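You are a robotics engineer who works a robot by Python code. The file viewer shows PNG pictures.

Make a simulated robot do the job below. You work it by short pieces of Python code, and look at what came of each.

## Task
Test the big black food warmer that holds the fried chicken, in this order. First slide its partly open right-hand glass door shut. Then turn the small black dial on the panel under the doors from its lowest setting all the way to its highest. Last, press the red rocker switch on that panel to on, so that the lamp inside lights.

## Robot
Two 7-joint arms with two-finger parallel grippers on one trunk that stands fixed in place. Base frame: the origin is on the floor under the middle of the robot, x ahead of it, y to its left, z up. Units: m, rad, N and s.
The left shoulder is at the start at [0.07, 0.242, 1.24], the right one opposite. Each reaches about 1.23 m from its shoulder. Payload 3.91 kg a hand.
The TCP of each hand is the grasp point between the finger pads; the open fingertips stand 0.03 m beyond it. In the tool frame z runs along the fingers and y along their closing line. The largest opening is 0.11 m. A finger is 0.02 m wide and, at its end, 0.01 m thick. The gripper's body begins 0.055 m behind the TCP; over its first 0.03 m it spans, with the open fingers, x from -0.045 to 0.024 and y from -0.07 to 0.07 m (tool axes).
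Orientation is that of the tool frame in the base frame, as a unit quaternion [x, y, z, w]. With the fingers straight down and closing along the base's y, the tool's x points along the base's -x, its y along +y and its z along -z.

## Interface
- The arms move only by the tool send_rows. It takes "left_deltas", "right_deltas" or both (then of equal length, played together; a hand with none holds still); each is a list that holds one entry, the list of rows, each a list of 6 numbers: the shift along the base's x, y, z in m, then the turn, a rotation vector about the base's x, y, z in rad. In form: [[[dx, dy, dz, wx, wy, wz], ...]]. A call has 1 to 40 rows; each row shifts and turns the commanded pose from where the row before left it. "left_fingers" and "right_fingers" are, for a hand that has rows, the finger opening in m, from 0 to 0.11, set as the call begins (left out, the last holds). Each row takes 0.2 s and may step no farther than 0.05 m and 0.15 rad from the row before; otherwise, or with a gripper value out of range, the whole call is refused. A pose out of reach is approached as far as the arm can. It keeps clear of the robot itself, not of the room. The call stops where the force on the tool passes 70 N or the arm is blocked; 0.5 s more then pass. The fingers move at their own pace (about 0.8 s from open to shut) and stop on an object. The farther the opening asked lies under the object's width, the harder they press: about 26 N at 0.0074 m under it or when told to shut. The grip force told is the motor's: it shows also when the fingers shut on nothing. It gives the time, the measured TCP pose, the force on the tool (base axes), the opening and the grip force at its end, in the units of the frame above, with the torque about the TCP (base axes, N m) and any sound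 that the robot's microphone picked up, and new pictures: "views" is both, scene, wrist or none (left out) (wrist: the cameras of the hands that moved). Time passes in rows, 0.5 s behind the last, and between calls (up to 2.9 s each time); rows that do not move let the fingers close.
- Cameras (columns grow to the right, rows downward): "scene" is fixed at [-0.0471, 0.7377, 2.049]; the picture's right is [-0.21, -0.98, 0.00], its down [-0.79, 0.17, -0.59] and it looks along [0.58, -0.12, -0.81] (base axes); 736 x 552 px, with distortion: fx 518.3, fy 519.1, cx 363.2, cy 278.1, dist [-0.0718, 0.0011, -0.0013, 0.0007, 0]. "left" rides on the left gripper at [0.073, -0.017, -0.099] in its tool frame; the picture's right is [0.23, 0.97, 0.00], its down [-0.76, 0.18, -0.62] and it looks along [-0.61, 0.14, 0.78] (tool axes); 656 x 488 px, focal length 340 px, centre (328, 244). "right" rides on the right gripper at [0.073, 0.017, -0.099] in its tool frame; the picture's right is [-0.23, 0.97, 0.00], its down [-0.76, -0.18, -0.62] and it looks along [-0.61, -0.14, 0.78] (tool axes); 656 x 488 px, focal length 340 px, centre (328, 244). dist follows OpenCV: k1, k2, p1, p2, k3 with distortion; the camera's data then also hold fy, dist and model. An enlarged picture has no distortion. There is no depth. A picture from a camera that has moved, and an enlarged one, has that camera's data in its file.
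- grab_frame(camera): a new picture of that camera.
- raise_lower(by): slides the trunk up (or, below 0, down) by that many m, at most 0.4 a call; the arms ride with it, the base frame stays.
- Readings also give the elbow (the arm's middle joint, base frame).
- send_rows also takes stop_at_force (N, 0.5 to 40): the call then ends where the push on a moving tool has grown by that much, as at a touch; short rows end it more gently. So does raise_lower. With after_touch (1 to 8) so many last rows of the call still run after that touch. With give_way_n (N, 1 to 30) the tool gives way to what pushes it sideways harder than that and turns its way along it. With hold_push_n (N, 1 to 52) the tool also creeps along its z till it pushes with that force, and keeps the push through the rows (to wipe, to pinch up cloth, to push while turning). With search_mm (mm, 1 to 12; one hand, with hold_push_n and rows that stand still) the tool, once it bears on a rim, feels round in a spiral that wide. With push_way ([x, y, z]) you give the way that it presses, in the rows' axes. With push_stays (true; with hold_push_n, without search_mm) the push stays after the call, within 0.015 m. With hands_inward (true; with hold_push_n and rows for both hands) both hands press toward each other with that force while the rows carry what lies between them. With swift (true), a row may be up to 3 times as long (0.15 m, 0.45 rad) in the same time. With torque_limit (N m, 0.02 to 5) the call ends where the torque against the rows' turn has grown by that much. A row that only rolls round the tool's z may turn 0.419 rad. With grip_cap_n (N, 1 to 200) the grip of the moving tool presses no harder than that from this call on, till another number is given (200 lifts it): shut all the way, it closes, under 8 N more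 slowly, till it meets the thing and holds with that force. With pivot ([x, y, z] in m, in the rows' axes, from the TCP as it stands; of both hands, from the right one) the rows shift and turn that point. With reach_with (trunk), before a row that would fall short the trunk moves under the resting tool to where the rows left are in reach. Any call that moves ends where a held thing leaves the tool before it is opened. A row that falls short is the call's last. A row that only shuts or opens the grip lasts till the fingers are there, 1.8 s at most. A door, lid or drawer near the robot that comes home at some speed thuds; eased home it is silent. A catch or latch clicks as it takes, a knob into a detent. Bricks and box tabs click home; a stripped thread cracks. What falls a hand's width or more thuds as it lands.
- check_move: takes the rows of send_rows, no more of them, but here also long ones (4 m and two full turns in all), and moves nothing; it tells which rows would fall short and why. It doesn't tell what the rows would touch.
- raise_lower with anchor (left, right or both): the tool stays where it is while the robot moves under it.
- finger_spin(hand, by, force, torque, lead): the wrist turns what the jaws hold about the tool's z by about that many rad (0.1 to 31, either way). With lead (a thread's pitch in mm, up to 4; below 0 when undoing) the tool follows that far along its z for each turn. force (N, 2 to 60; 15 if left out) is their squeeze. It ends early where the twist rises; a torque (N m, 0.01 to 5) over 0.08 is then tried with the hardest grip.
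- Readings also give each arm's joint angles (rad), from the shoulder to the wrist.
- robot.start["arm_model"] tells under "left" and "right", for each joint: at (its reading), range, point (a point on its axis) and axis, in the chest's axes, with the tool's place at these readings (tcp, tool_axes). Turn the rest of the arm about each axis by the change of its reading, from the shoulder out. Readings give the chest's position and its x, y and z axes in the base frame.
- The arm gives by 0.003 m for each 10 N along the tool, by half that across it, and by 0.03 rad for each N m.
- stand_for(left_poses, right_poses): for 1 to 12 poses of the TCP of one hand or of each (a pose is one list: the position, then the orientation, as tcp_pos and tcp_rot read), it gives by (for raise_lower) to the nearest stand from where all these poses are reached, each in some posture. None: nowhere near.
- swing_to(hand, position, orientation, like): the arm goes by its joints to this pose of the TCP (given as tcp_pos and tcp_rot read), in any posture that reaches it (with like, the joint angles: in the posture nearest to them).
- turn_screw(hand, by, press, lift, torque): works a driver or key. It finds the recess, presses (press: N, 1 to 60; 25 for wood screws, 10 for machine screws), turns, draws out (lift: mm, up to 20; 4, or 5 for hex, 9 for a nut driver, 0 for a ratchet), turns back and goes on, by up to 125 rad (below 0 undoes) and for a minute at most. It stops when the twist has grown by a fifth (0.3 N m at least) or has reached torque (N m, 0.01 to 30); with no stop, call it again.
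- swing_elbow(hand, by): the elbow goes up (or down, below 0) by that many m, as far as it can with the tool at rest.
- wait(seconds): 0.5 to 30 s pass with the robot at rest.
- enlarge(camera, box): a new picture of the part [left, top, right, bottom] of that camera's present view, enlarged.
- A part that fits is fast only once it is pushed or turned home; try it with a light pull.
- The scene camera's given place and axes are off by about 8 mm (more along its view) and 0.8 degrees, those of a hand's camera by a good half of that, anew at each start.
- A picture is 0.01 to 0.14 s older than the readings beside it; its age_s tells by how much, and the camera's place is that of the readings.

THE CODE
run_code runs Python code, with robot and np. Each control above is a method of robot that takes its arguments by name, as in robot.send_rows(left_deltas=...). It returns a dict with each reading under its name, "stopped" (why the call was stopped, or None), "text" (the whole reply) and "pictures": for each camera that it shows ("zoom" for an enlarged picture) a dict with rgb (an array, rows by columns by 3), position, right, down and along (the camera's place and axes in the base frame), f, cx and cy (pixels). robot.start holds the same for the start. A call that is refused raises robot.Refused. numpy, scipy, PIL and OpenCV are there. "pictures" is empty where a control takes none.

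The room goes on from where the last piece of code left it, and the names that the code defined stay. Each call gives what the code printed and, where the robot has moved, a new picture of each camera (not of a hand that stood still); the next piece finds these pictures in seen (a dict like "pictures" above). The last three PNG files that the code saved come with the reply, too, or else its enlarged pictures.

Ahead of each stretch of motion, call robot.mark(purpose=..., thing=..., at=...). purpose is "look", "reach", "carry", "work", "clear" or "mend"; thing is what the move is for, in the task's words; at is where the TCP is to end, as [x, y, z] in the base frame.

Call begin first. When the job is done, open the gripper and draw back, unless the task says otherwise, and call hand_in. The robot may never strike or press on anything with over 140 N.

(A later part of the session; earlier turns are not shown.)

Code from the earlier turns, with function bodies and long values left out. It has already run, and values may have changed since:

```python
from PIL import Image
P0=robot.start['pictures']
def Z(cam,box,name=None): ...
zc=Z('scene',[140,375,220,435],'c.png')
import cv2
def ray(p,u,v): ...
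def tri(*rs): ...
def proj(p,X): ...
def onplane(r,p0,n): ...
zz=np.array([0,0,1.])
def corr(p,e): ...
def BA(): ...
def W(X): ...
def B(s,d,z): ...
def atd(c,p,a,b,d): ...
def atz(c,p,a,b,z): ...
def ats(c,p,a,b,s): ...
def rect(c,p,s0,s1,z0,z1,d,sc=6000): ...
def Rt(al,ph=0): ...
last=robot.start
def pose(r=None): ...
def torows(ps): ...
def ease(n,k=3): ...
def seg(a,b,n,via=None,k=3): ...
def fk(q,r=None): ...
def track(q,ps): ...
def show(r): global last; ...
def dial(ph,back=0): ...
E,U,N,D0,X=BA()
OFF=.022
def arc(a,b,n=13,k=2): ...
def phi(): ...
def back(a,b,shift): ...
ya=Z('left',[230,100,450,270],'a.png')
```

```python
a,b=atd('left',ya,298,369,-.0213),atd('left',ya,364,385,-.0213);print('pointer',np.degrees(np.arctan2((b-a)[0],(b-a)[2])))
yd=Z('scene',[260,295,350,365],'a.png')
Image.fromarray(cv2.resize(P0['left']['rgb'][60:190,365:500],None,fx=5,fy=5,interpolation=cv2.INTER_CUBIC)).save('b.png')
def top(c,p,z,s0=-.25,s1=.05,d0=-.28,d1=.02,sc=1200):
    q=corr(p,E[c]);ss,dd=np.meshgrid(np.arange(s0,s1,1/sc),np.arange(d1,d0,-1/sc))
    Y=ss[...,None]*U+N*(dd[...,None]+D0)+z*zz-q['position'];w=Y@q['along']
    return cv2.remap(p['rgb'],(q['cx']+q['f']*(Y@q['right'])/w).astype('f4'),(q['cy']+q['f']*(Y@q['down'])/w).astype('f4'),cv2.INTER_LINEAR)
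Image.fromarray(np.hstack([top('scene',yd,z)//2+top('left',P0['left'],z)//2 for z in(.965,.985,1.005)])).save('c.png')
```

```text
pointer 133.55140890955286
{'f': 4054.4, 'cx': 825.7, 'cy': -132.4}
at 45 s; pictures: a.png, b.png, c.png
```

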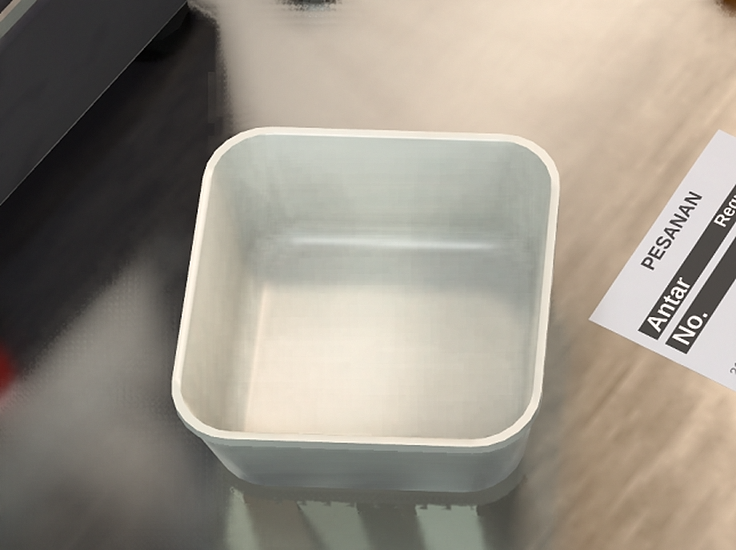

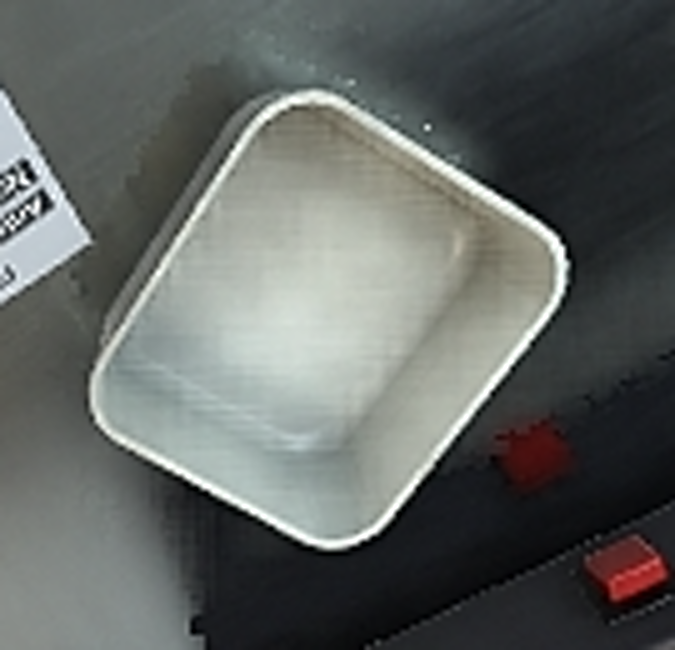

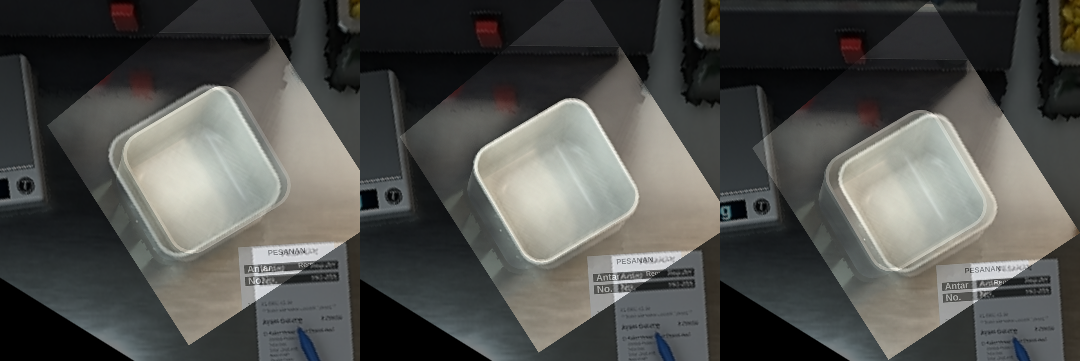

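```python
Qs=Rt(35,0)
def sw(s,d,z): return B(s,d,z)-Qs.apply([.01,0,.03]),Qs
p,q=pose()
ret=(p-q.apply([0,0,.034]),q)
pre=sw(-.1433,-.028,.9945)
via=B(-.24,-.10,1.04)
ps2=seg(ret,pre,11,via=via)
for P,Q in ps2:
    tip=np.array([W(P+Q.apply([x,y,.03])) for x in(-.01,.01) for y in(-.02,.02)])
    body=np.array([W(P+Q.apply(v)) for v in[(-.024,.058,-.055),(-.024,-.058,-.055),(-.045,.025,-.07),(-.045,-.025,-.07)]])
    print(W(P),tip[:,1].max().round(3),tip[:,2].min().round(3),body[body[:,2].argmin()])
ck=robot.check_move(left_deltas=[torows(seg((p,q),ret,3,k=1.5))+torows(ps2)])['text'];print(ck)
if 'every row' in ck:
    robot.mark(purpose='clear',thing='small black dial',at=[float(t) for t in ret[0]])
    show(robot.send_rows(left_deltas=[[[0]*6]+torows(seg((p,q),ret,3,k=1.5))],left_fingers=0.046))
ya=Z('left',[230,100,450,270],'a.png')
```

```text
[-0.364  -0.0637  1.0139] -0.033 0.982 [-0.3103 -0.1224  0.9889]
[-0.358  -0.0654  1.0151] -0.035 0.983 [-0.3039 -0.1241  0.9909]
[-0.342  -0.0695  1.0181] -0.039 0.986 [-0.287  -0.1283  0.9961]
[-0.3166 -0.0749  1.0217] -0.044 0.99 [-0.2603 -0.1336  1.0035]
[-0.2881 -0.0789  1.0242] -0.048 0.993 [-0.2305 -0.1377  1.0104]
[-0.2604 -0.0805  1.0248] -0.05 0.994 [-0.2019 -0.1393  1.0156]
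[-0.2335 -0.0799  1.0235] -0.05 0.994 [-0.1744 -0.1387  1.0189]
[-0.2074 -0.0769  1.0204] -0.047 0.992 [-0.1822 -0.1601  1.0185]
[-0.1821 -0.0716  1.0154] -0.041 0.988 [-0.1569 -0.1548  1.0155]
[-0.1608 -0.0651  1.0095] -0.035 0.983 [-0.1357 -0.1483  1.0114]
[-0.148  -0.0603  1.0053] -0.03 0.98 [-0.123  -0.1434  1.0082]
[-0.1433 -0.0583  1.0035] -0.028 0.978 [-0.1183 -0.1415  1.0068]
every row is in reach
stopped None W [-0.3624 -0.0613  1.0147] F(s,d,z) [ 0.4 -0.  -0.1] M [ 0.01  0.03 -0.02] gap 0.0458 grip 0.0 q [0.26, 2.035, -1.014, 1.873, 0.351, -0.878, -1.656] elb [-0.4926 -0.536   1.4523]
   t: 46.4
   left joints allow a turn about the tool's z of: [2.618, -6.283]
{'f': 975.1, 'cx': 293.6, 'cy': 413.4}
at 46 s; pictures: scene, left, a.png
```

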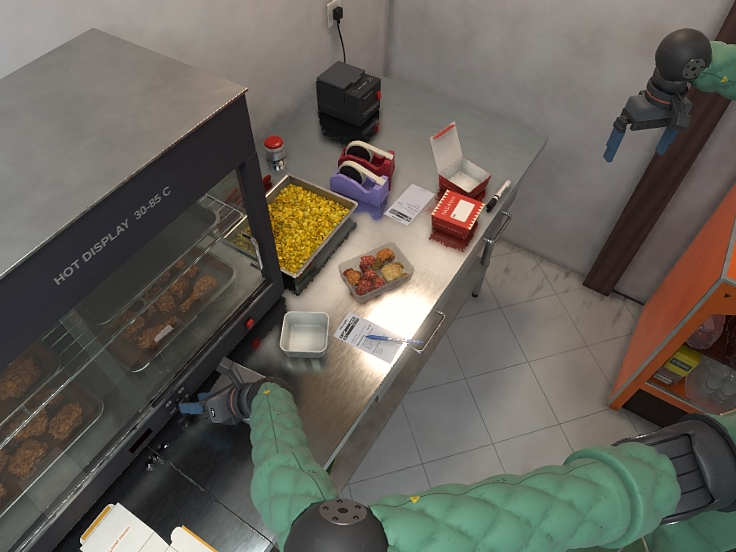

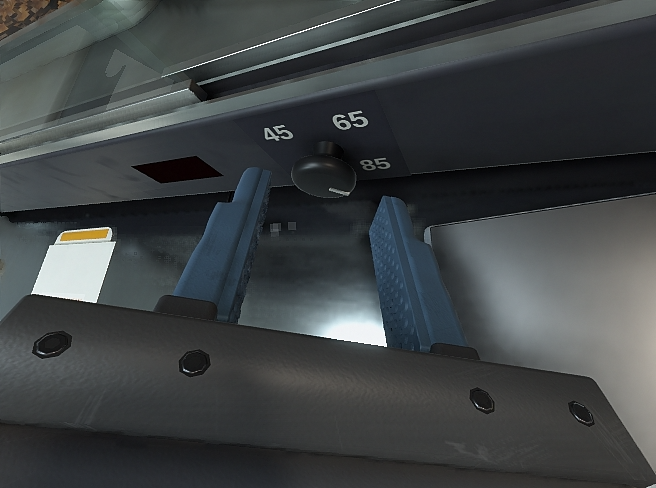

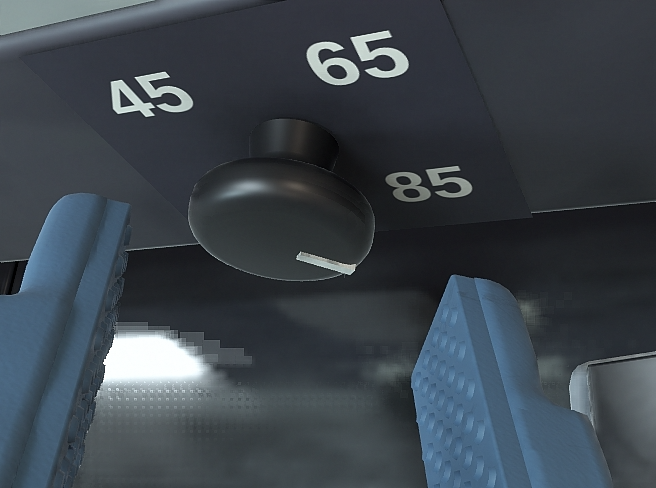

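```python
a,b=atd('left',ya,298,257,-.0213),atd('left',ya,353,271,-.0213);print('pointer',np.degrees(np.arctan2((b-a)[0],(b-a)[2])))
robot.mark(purpose='reach',thing='red rocker switch',at=[float(t) for t in pre[0]])
show(robot.send_rows(left_deltas=[torows(seg(ret,pre,11,via=via))],left_fingers=0.0))
P,Q=pose();print('corner',W(P+Q.apply([.01,0,.03])))
ys=Z('left',[260,110,400,215],'a.png');yt=Z('scene',[215,295,295,355],'b.png')
```

```text
pointer 131.3780435865787
stopped None W [-0.1448 -0.056   1.0038] F(s,d,z) [-0.1  0.9  0.9] M [ 0.01 -0.03 -0.04] gap 0.0 grip 3.6 q [0.387, 1.799, -0.806, 1.925, 0.496, -0.86, -1.456] elb [-0.5053 -0.4957  1.3345]
   t: 49.1
   left joints allow a turn about the tool's z of: [2.967, -4.538]
corner [-0.1448 -0.0257  0.9948]
{'f': 1578.7, 'cx': 318.7, 'cy': 622.8}
{'f': 4701.4, 'cx': 1355.8, 'cy': -152.9}
at 49 s; pictures: scene, left, a.png, b.png
```

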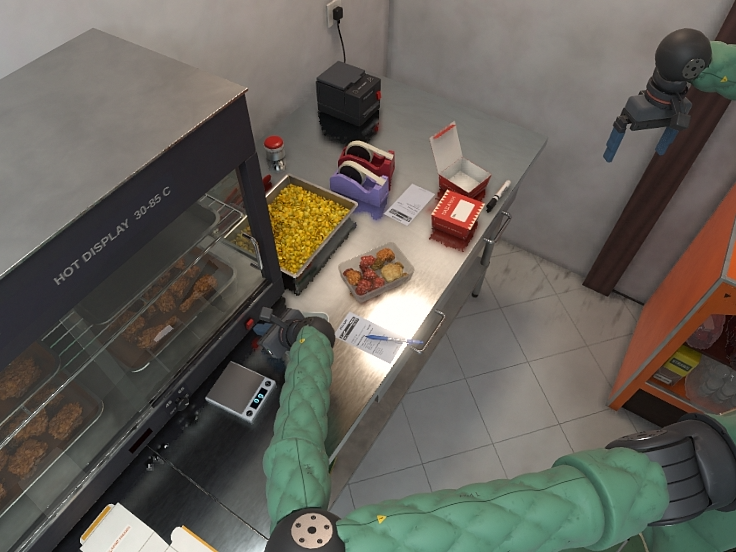

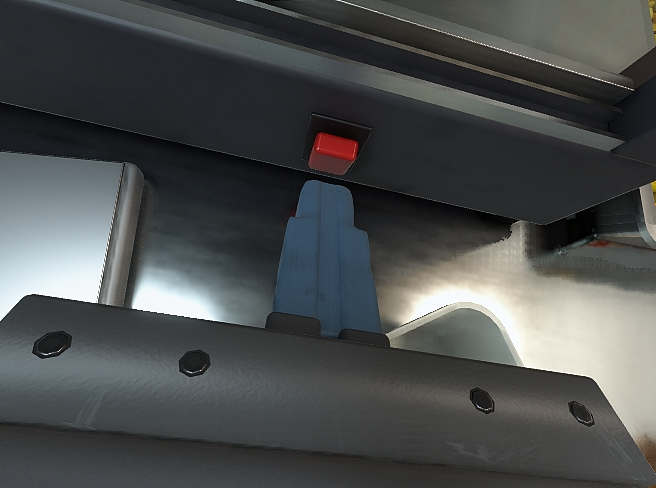

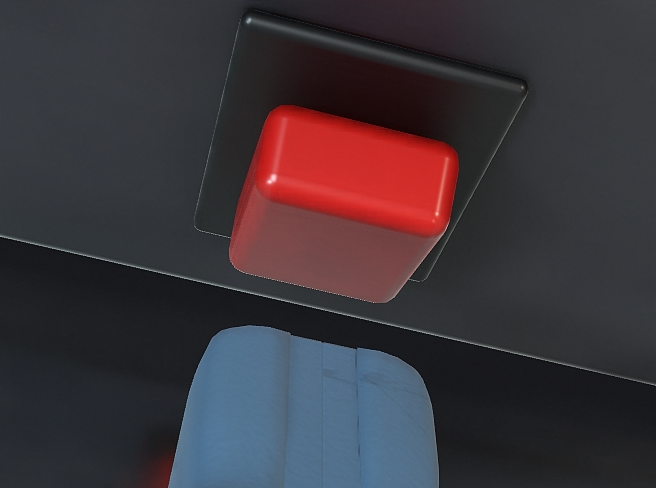

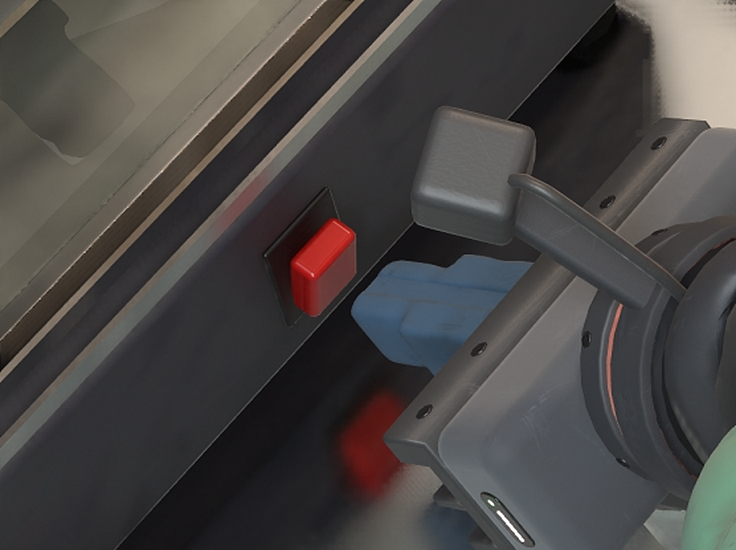

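```python
def t2(a,b): 
    x,e=tri(ray(corr(ys,E['left']),*a),ray(corr(yt,E['scene']),*b));return W(x),e
print('TL',t2((270,186),(313,279)),'TR',t2((438,224),(353,234)),'BL',t2((240,268),(315,314)),'tip',t2((323,342),(369,285)))
print('bez',[atd('left',ys,*a,-.0015) for a in[(248,15),(524,85),(198,228),(422,279)]])
print('sw',atd('left',ys,270,186,-.0132),atd('left',ys,438,224,-.0132),atd('left',ys,240,268,-.0085),'tip',atd('left',ys,323,342,-.0257))
yc=Z('scene',[140,375,220,435],'a.png')
Image.fromarray(np.hstack([rect('scene',zc,-.414,-.354,.958,1.018,-.0213,8000),rect('scene',yc,-.414,-.354,.958,1.018,-.0213,8000)])).save('b.png')
```

```text
TL (array([-0.1517, -0.0125,  0.9955]), [0.0002, 0.0002]) TR (array([-0.1373, -0.0152,  1.0003]), [0.0, 0.0]) BL (array([-0.1516, -0.0084,  0.9736]), [0.0002, 0.0002]) tip (array([-0.1448, -0.0254,  0.9942]), [0.0001, 0.0001])
bez [array([-0.1565, -0.0015,  1.0033]), array([-0.1319, -0.0015,  1.003 ]), array([-0.1563, -0.0015,  0.9672]), array([-0.1316, -0.0015,  0.9671])]
sw [-0.1518 -0.0132  0.9971] [-0.1367 -0.0132  0.9972] [-0.1516 -0.0085  0.9734] tip [-0.1449 -0.0257  0.9951]
{'f': 4547.0, 'cx': 2003.7, 'cy': -857.2}
at 49 s; pictures: a.png, b.png
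```

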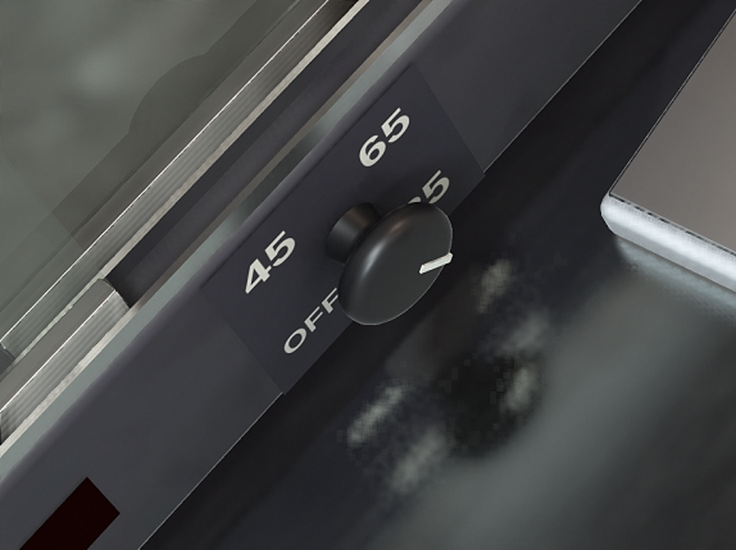

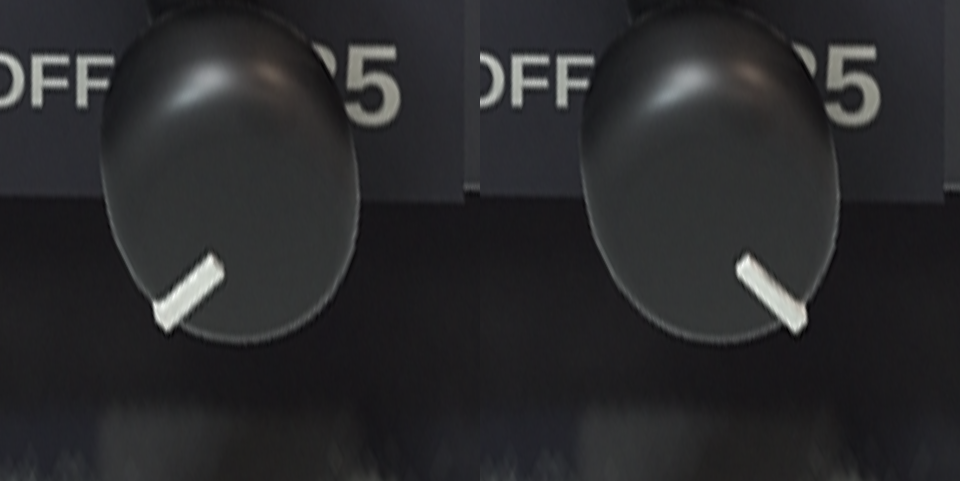

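```python
robot.mark(purpose='work',thing='red rocker switch',at=[float(t) for t in sw(-.144,-.009,.9937)[0]])
rows=[list(N*.003-zz*.0004+U*.0002)+[0,0,0]]*3+[list(N*.0016)+[0,0,0]]*7
show(robot.send_rows(left_deltas=[rows],stop_at_force=9))
P,Q=pose();print('corner',W(P+Q.apply([.01,0,.03])))
ys2=Z('left',[260,110,400,215],'a.png');yt2=Z('scene',[215,295,295,355],'b.png')
```

```text
stopped stopped in row 10 (left hand): the force on the tool changed by as much as was asked; the commanded pose now lies on the row's line, as far along as the tool got W [-0.1431 -0.0418  1.0026] F(s,d,z) [ 0.1 -2.8  1.2] M [0.   0.01 0.01] gap 0.0 grip 4.4 q [0.382, 1.777, -0.785, 1.888, 0.508, -0.853, -1.489] elb [-0.5033 -0.4906  1.3247]
   t: 51.8
   left joints allow a turn about the tool's z of: [2.967, -4.538]
   heard: click
   stopped in row 10 (left hand): the force on the tool changed by as much as was asked; the commanded pose now lies on the row's line, as far along as the tool got
corner [-0.1431 -0.0115  0.9936]
{'f': 1578.7, 'cx': 318.7, 'cy': 622.8}
{'f': 4701.4, 'cx': 1355.8, 'cy': -152.9}
at 52 s; pictures: scene, left, a.png, b.png
```

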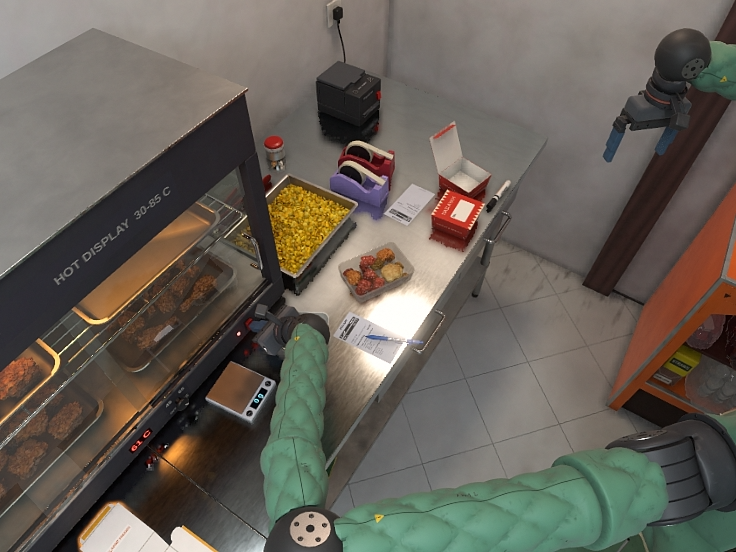

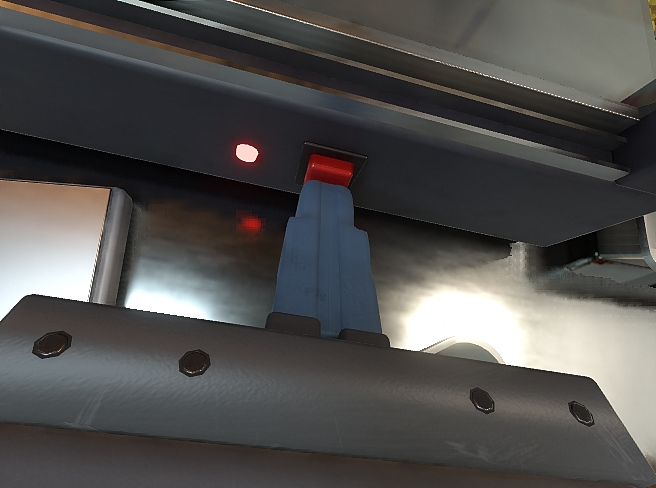

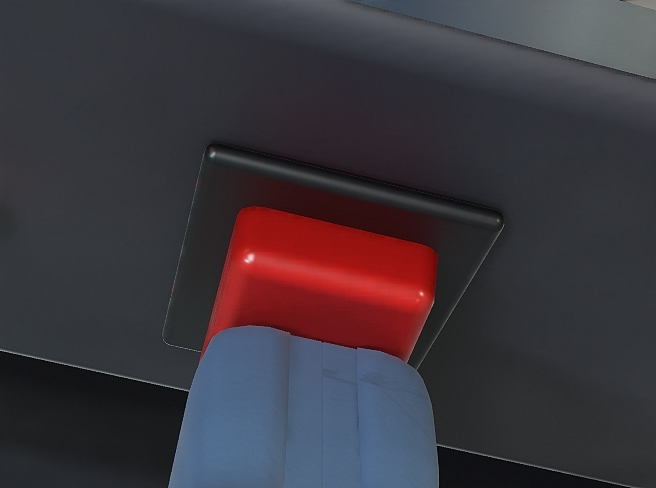

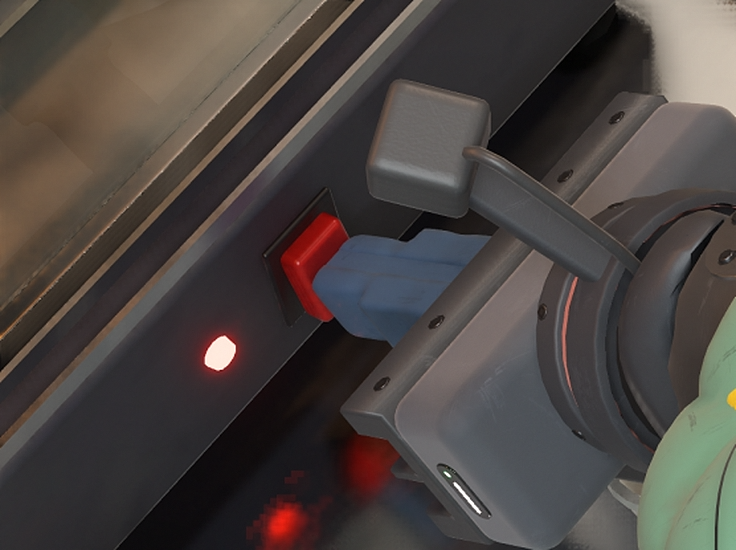

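```python
p,q=pose();end=(p-N*.17+zz*.17,q)
robot.mark(purpose='clear',thing='red rocker switch',at=[float(t) for t in end[0]])
show(robot.send_rows(left_deltas=[torows(seg((p,q),end,9,via=p-N*.10+zz*.06,k=2))],left_fingers=0.08))
Z('scene',[100,215,320,465],'a.png');yz=Z('scene',[225,225,305,305],'b.png')
f=robot.grab_frame(camera='scene')['pictures']['scene']['rgb']
Image.fromarray(f//2+P0['scene']['rgb']//2).save('c.png')
```

```text
stopped None W [-0.1411 -0.2093  1.1726] F(s,d,z) [ 0.7  0.1 -0.7] M [ 0.01 -0.01  0.  ] gap 0.0798 grip 0.1 q [0.506, 2.173, -0.77, 2.297, 0.744, -0.923, -1.414] elb [-0.5277 -0.6169  1.5009]
   t: 54.0
   left joints allow a turn about the tool's z of: [2.269, -4.887]
{'f': 1109.7, 'cx': 705.2, 'cy': 137.2}
{'f': 3550.4, 'cx': 1043.7, 'cy': 364.9}
at 54 s; pictures: scene, left, a.png, b.png, c.png
```

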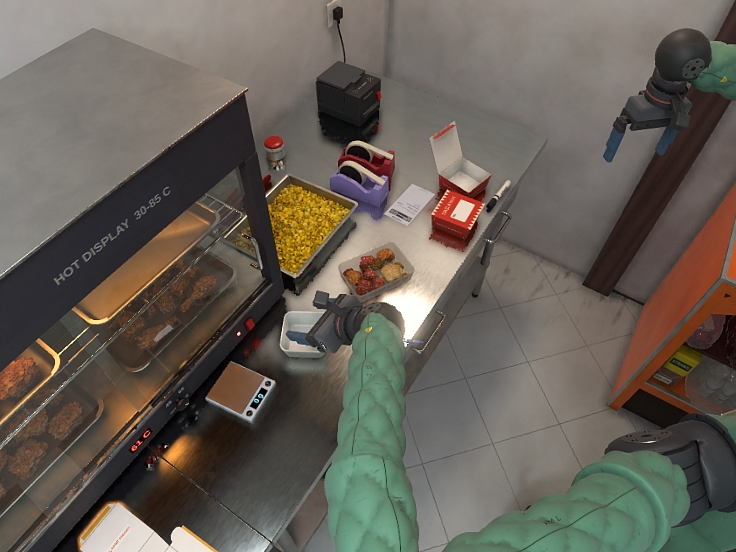

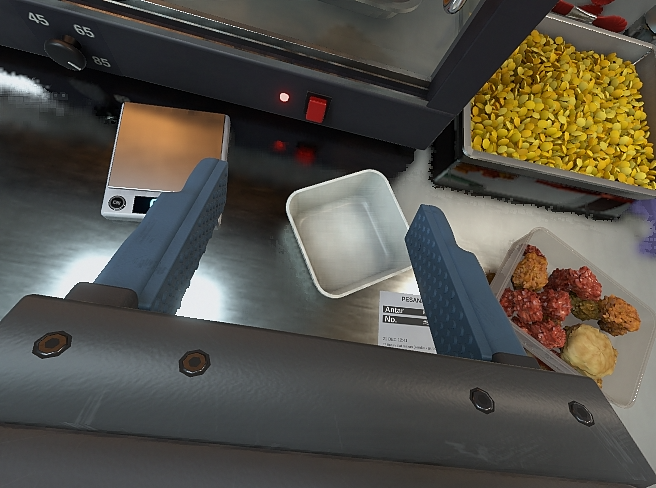

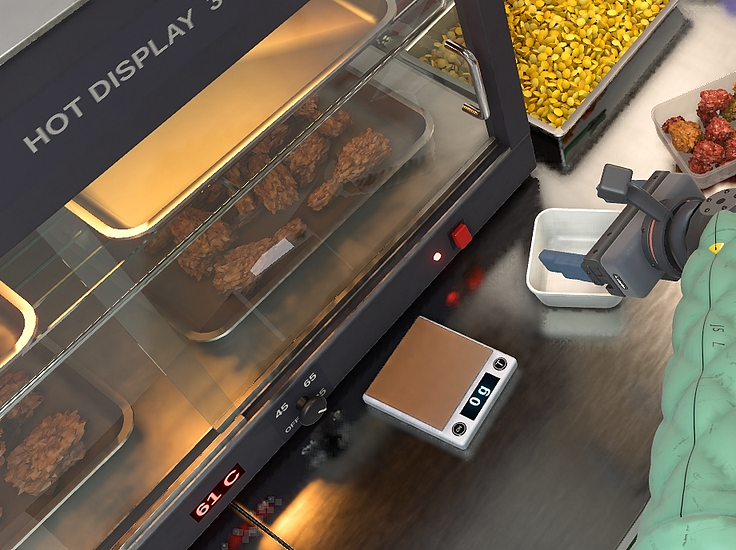

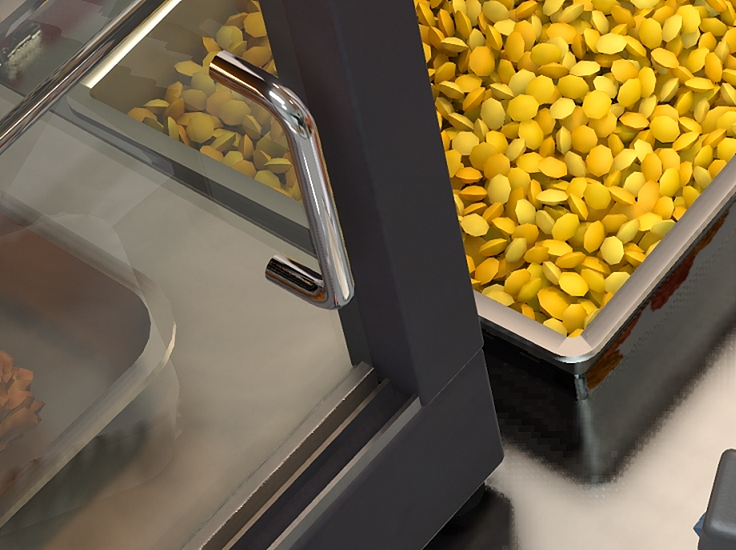

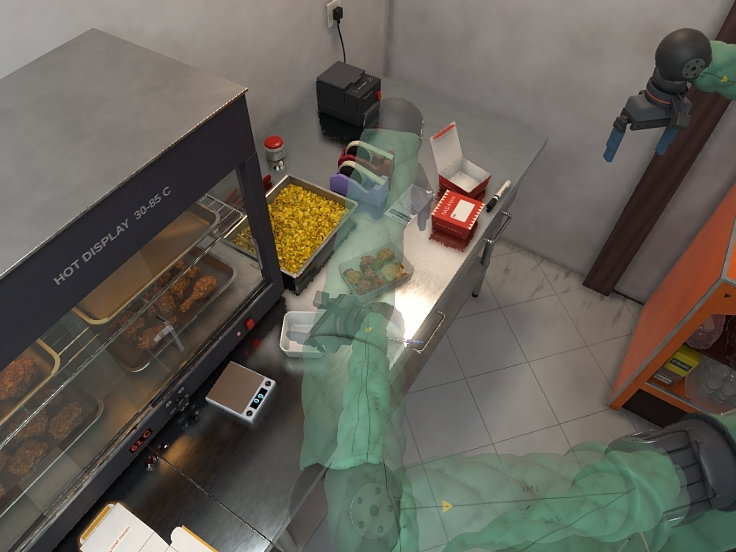

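Request:
hand_in()

```text
Handed in.
```

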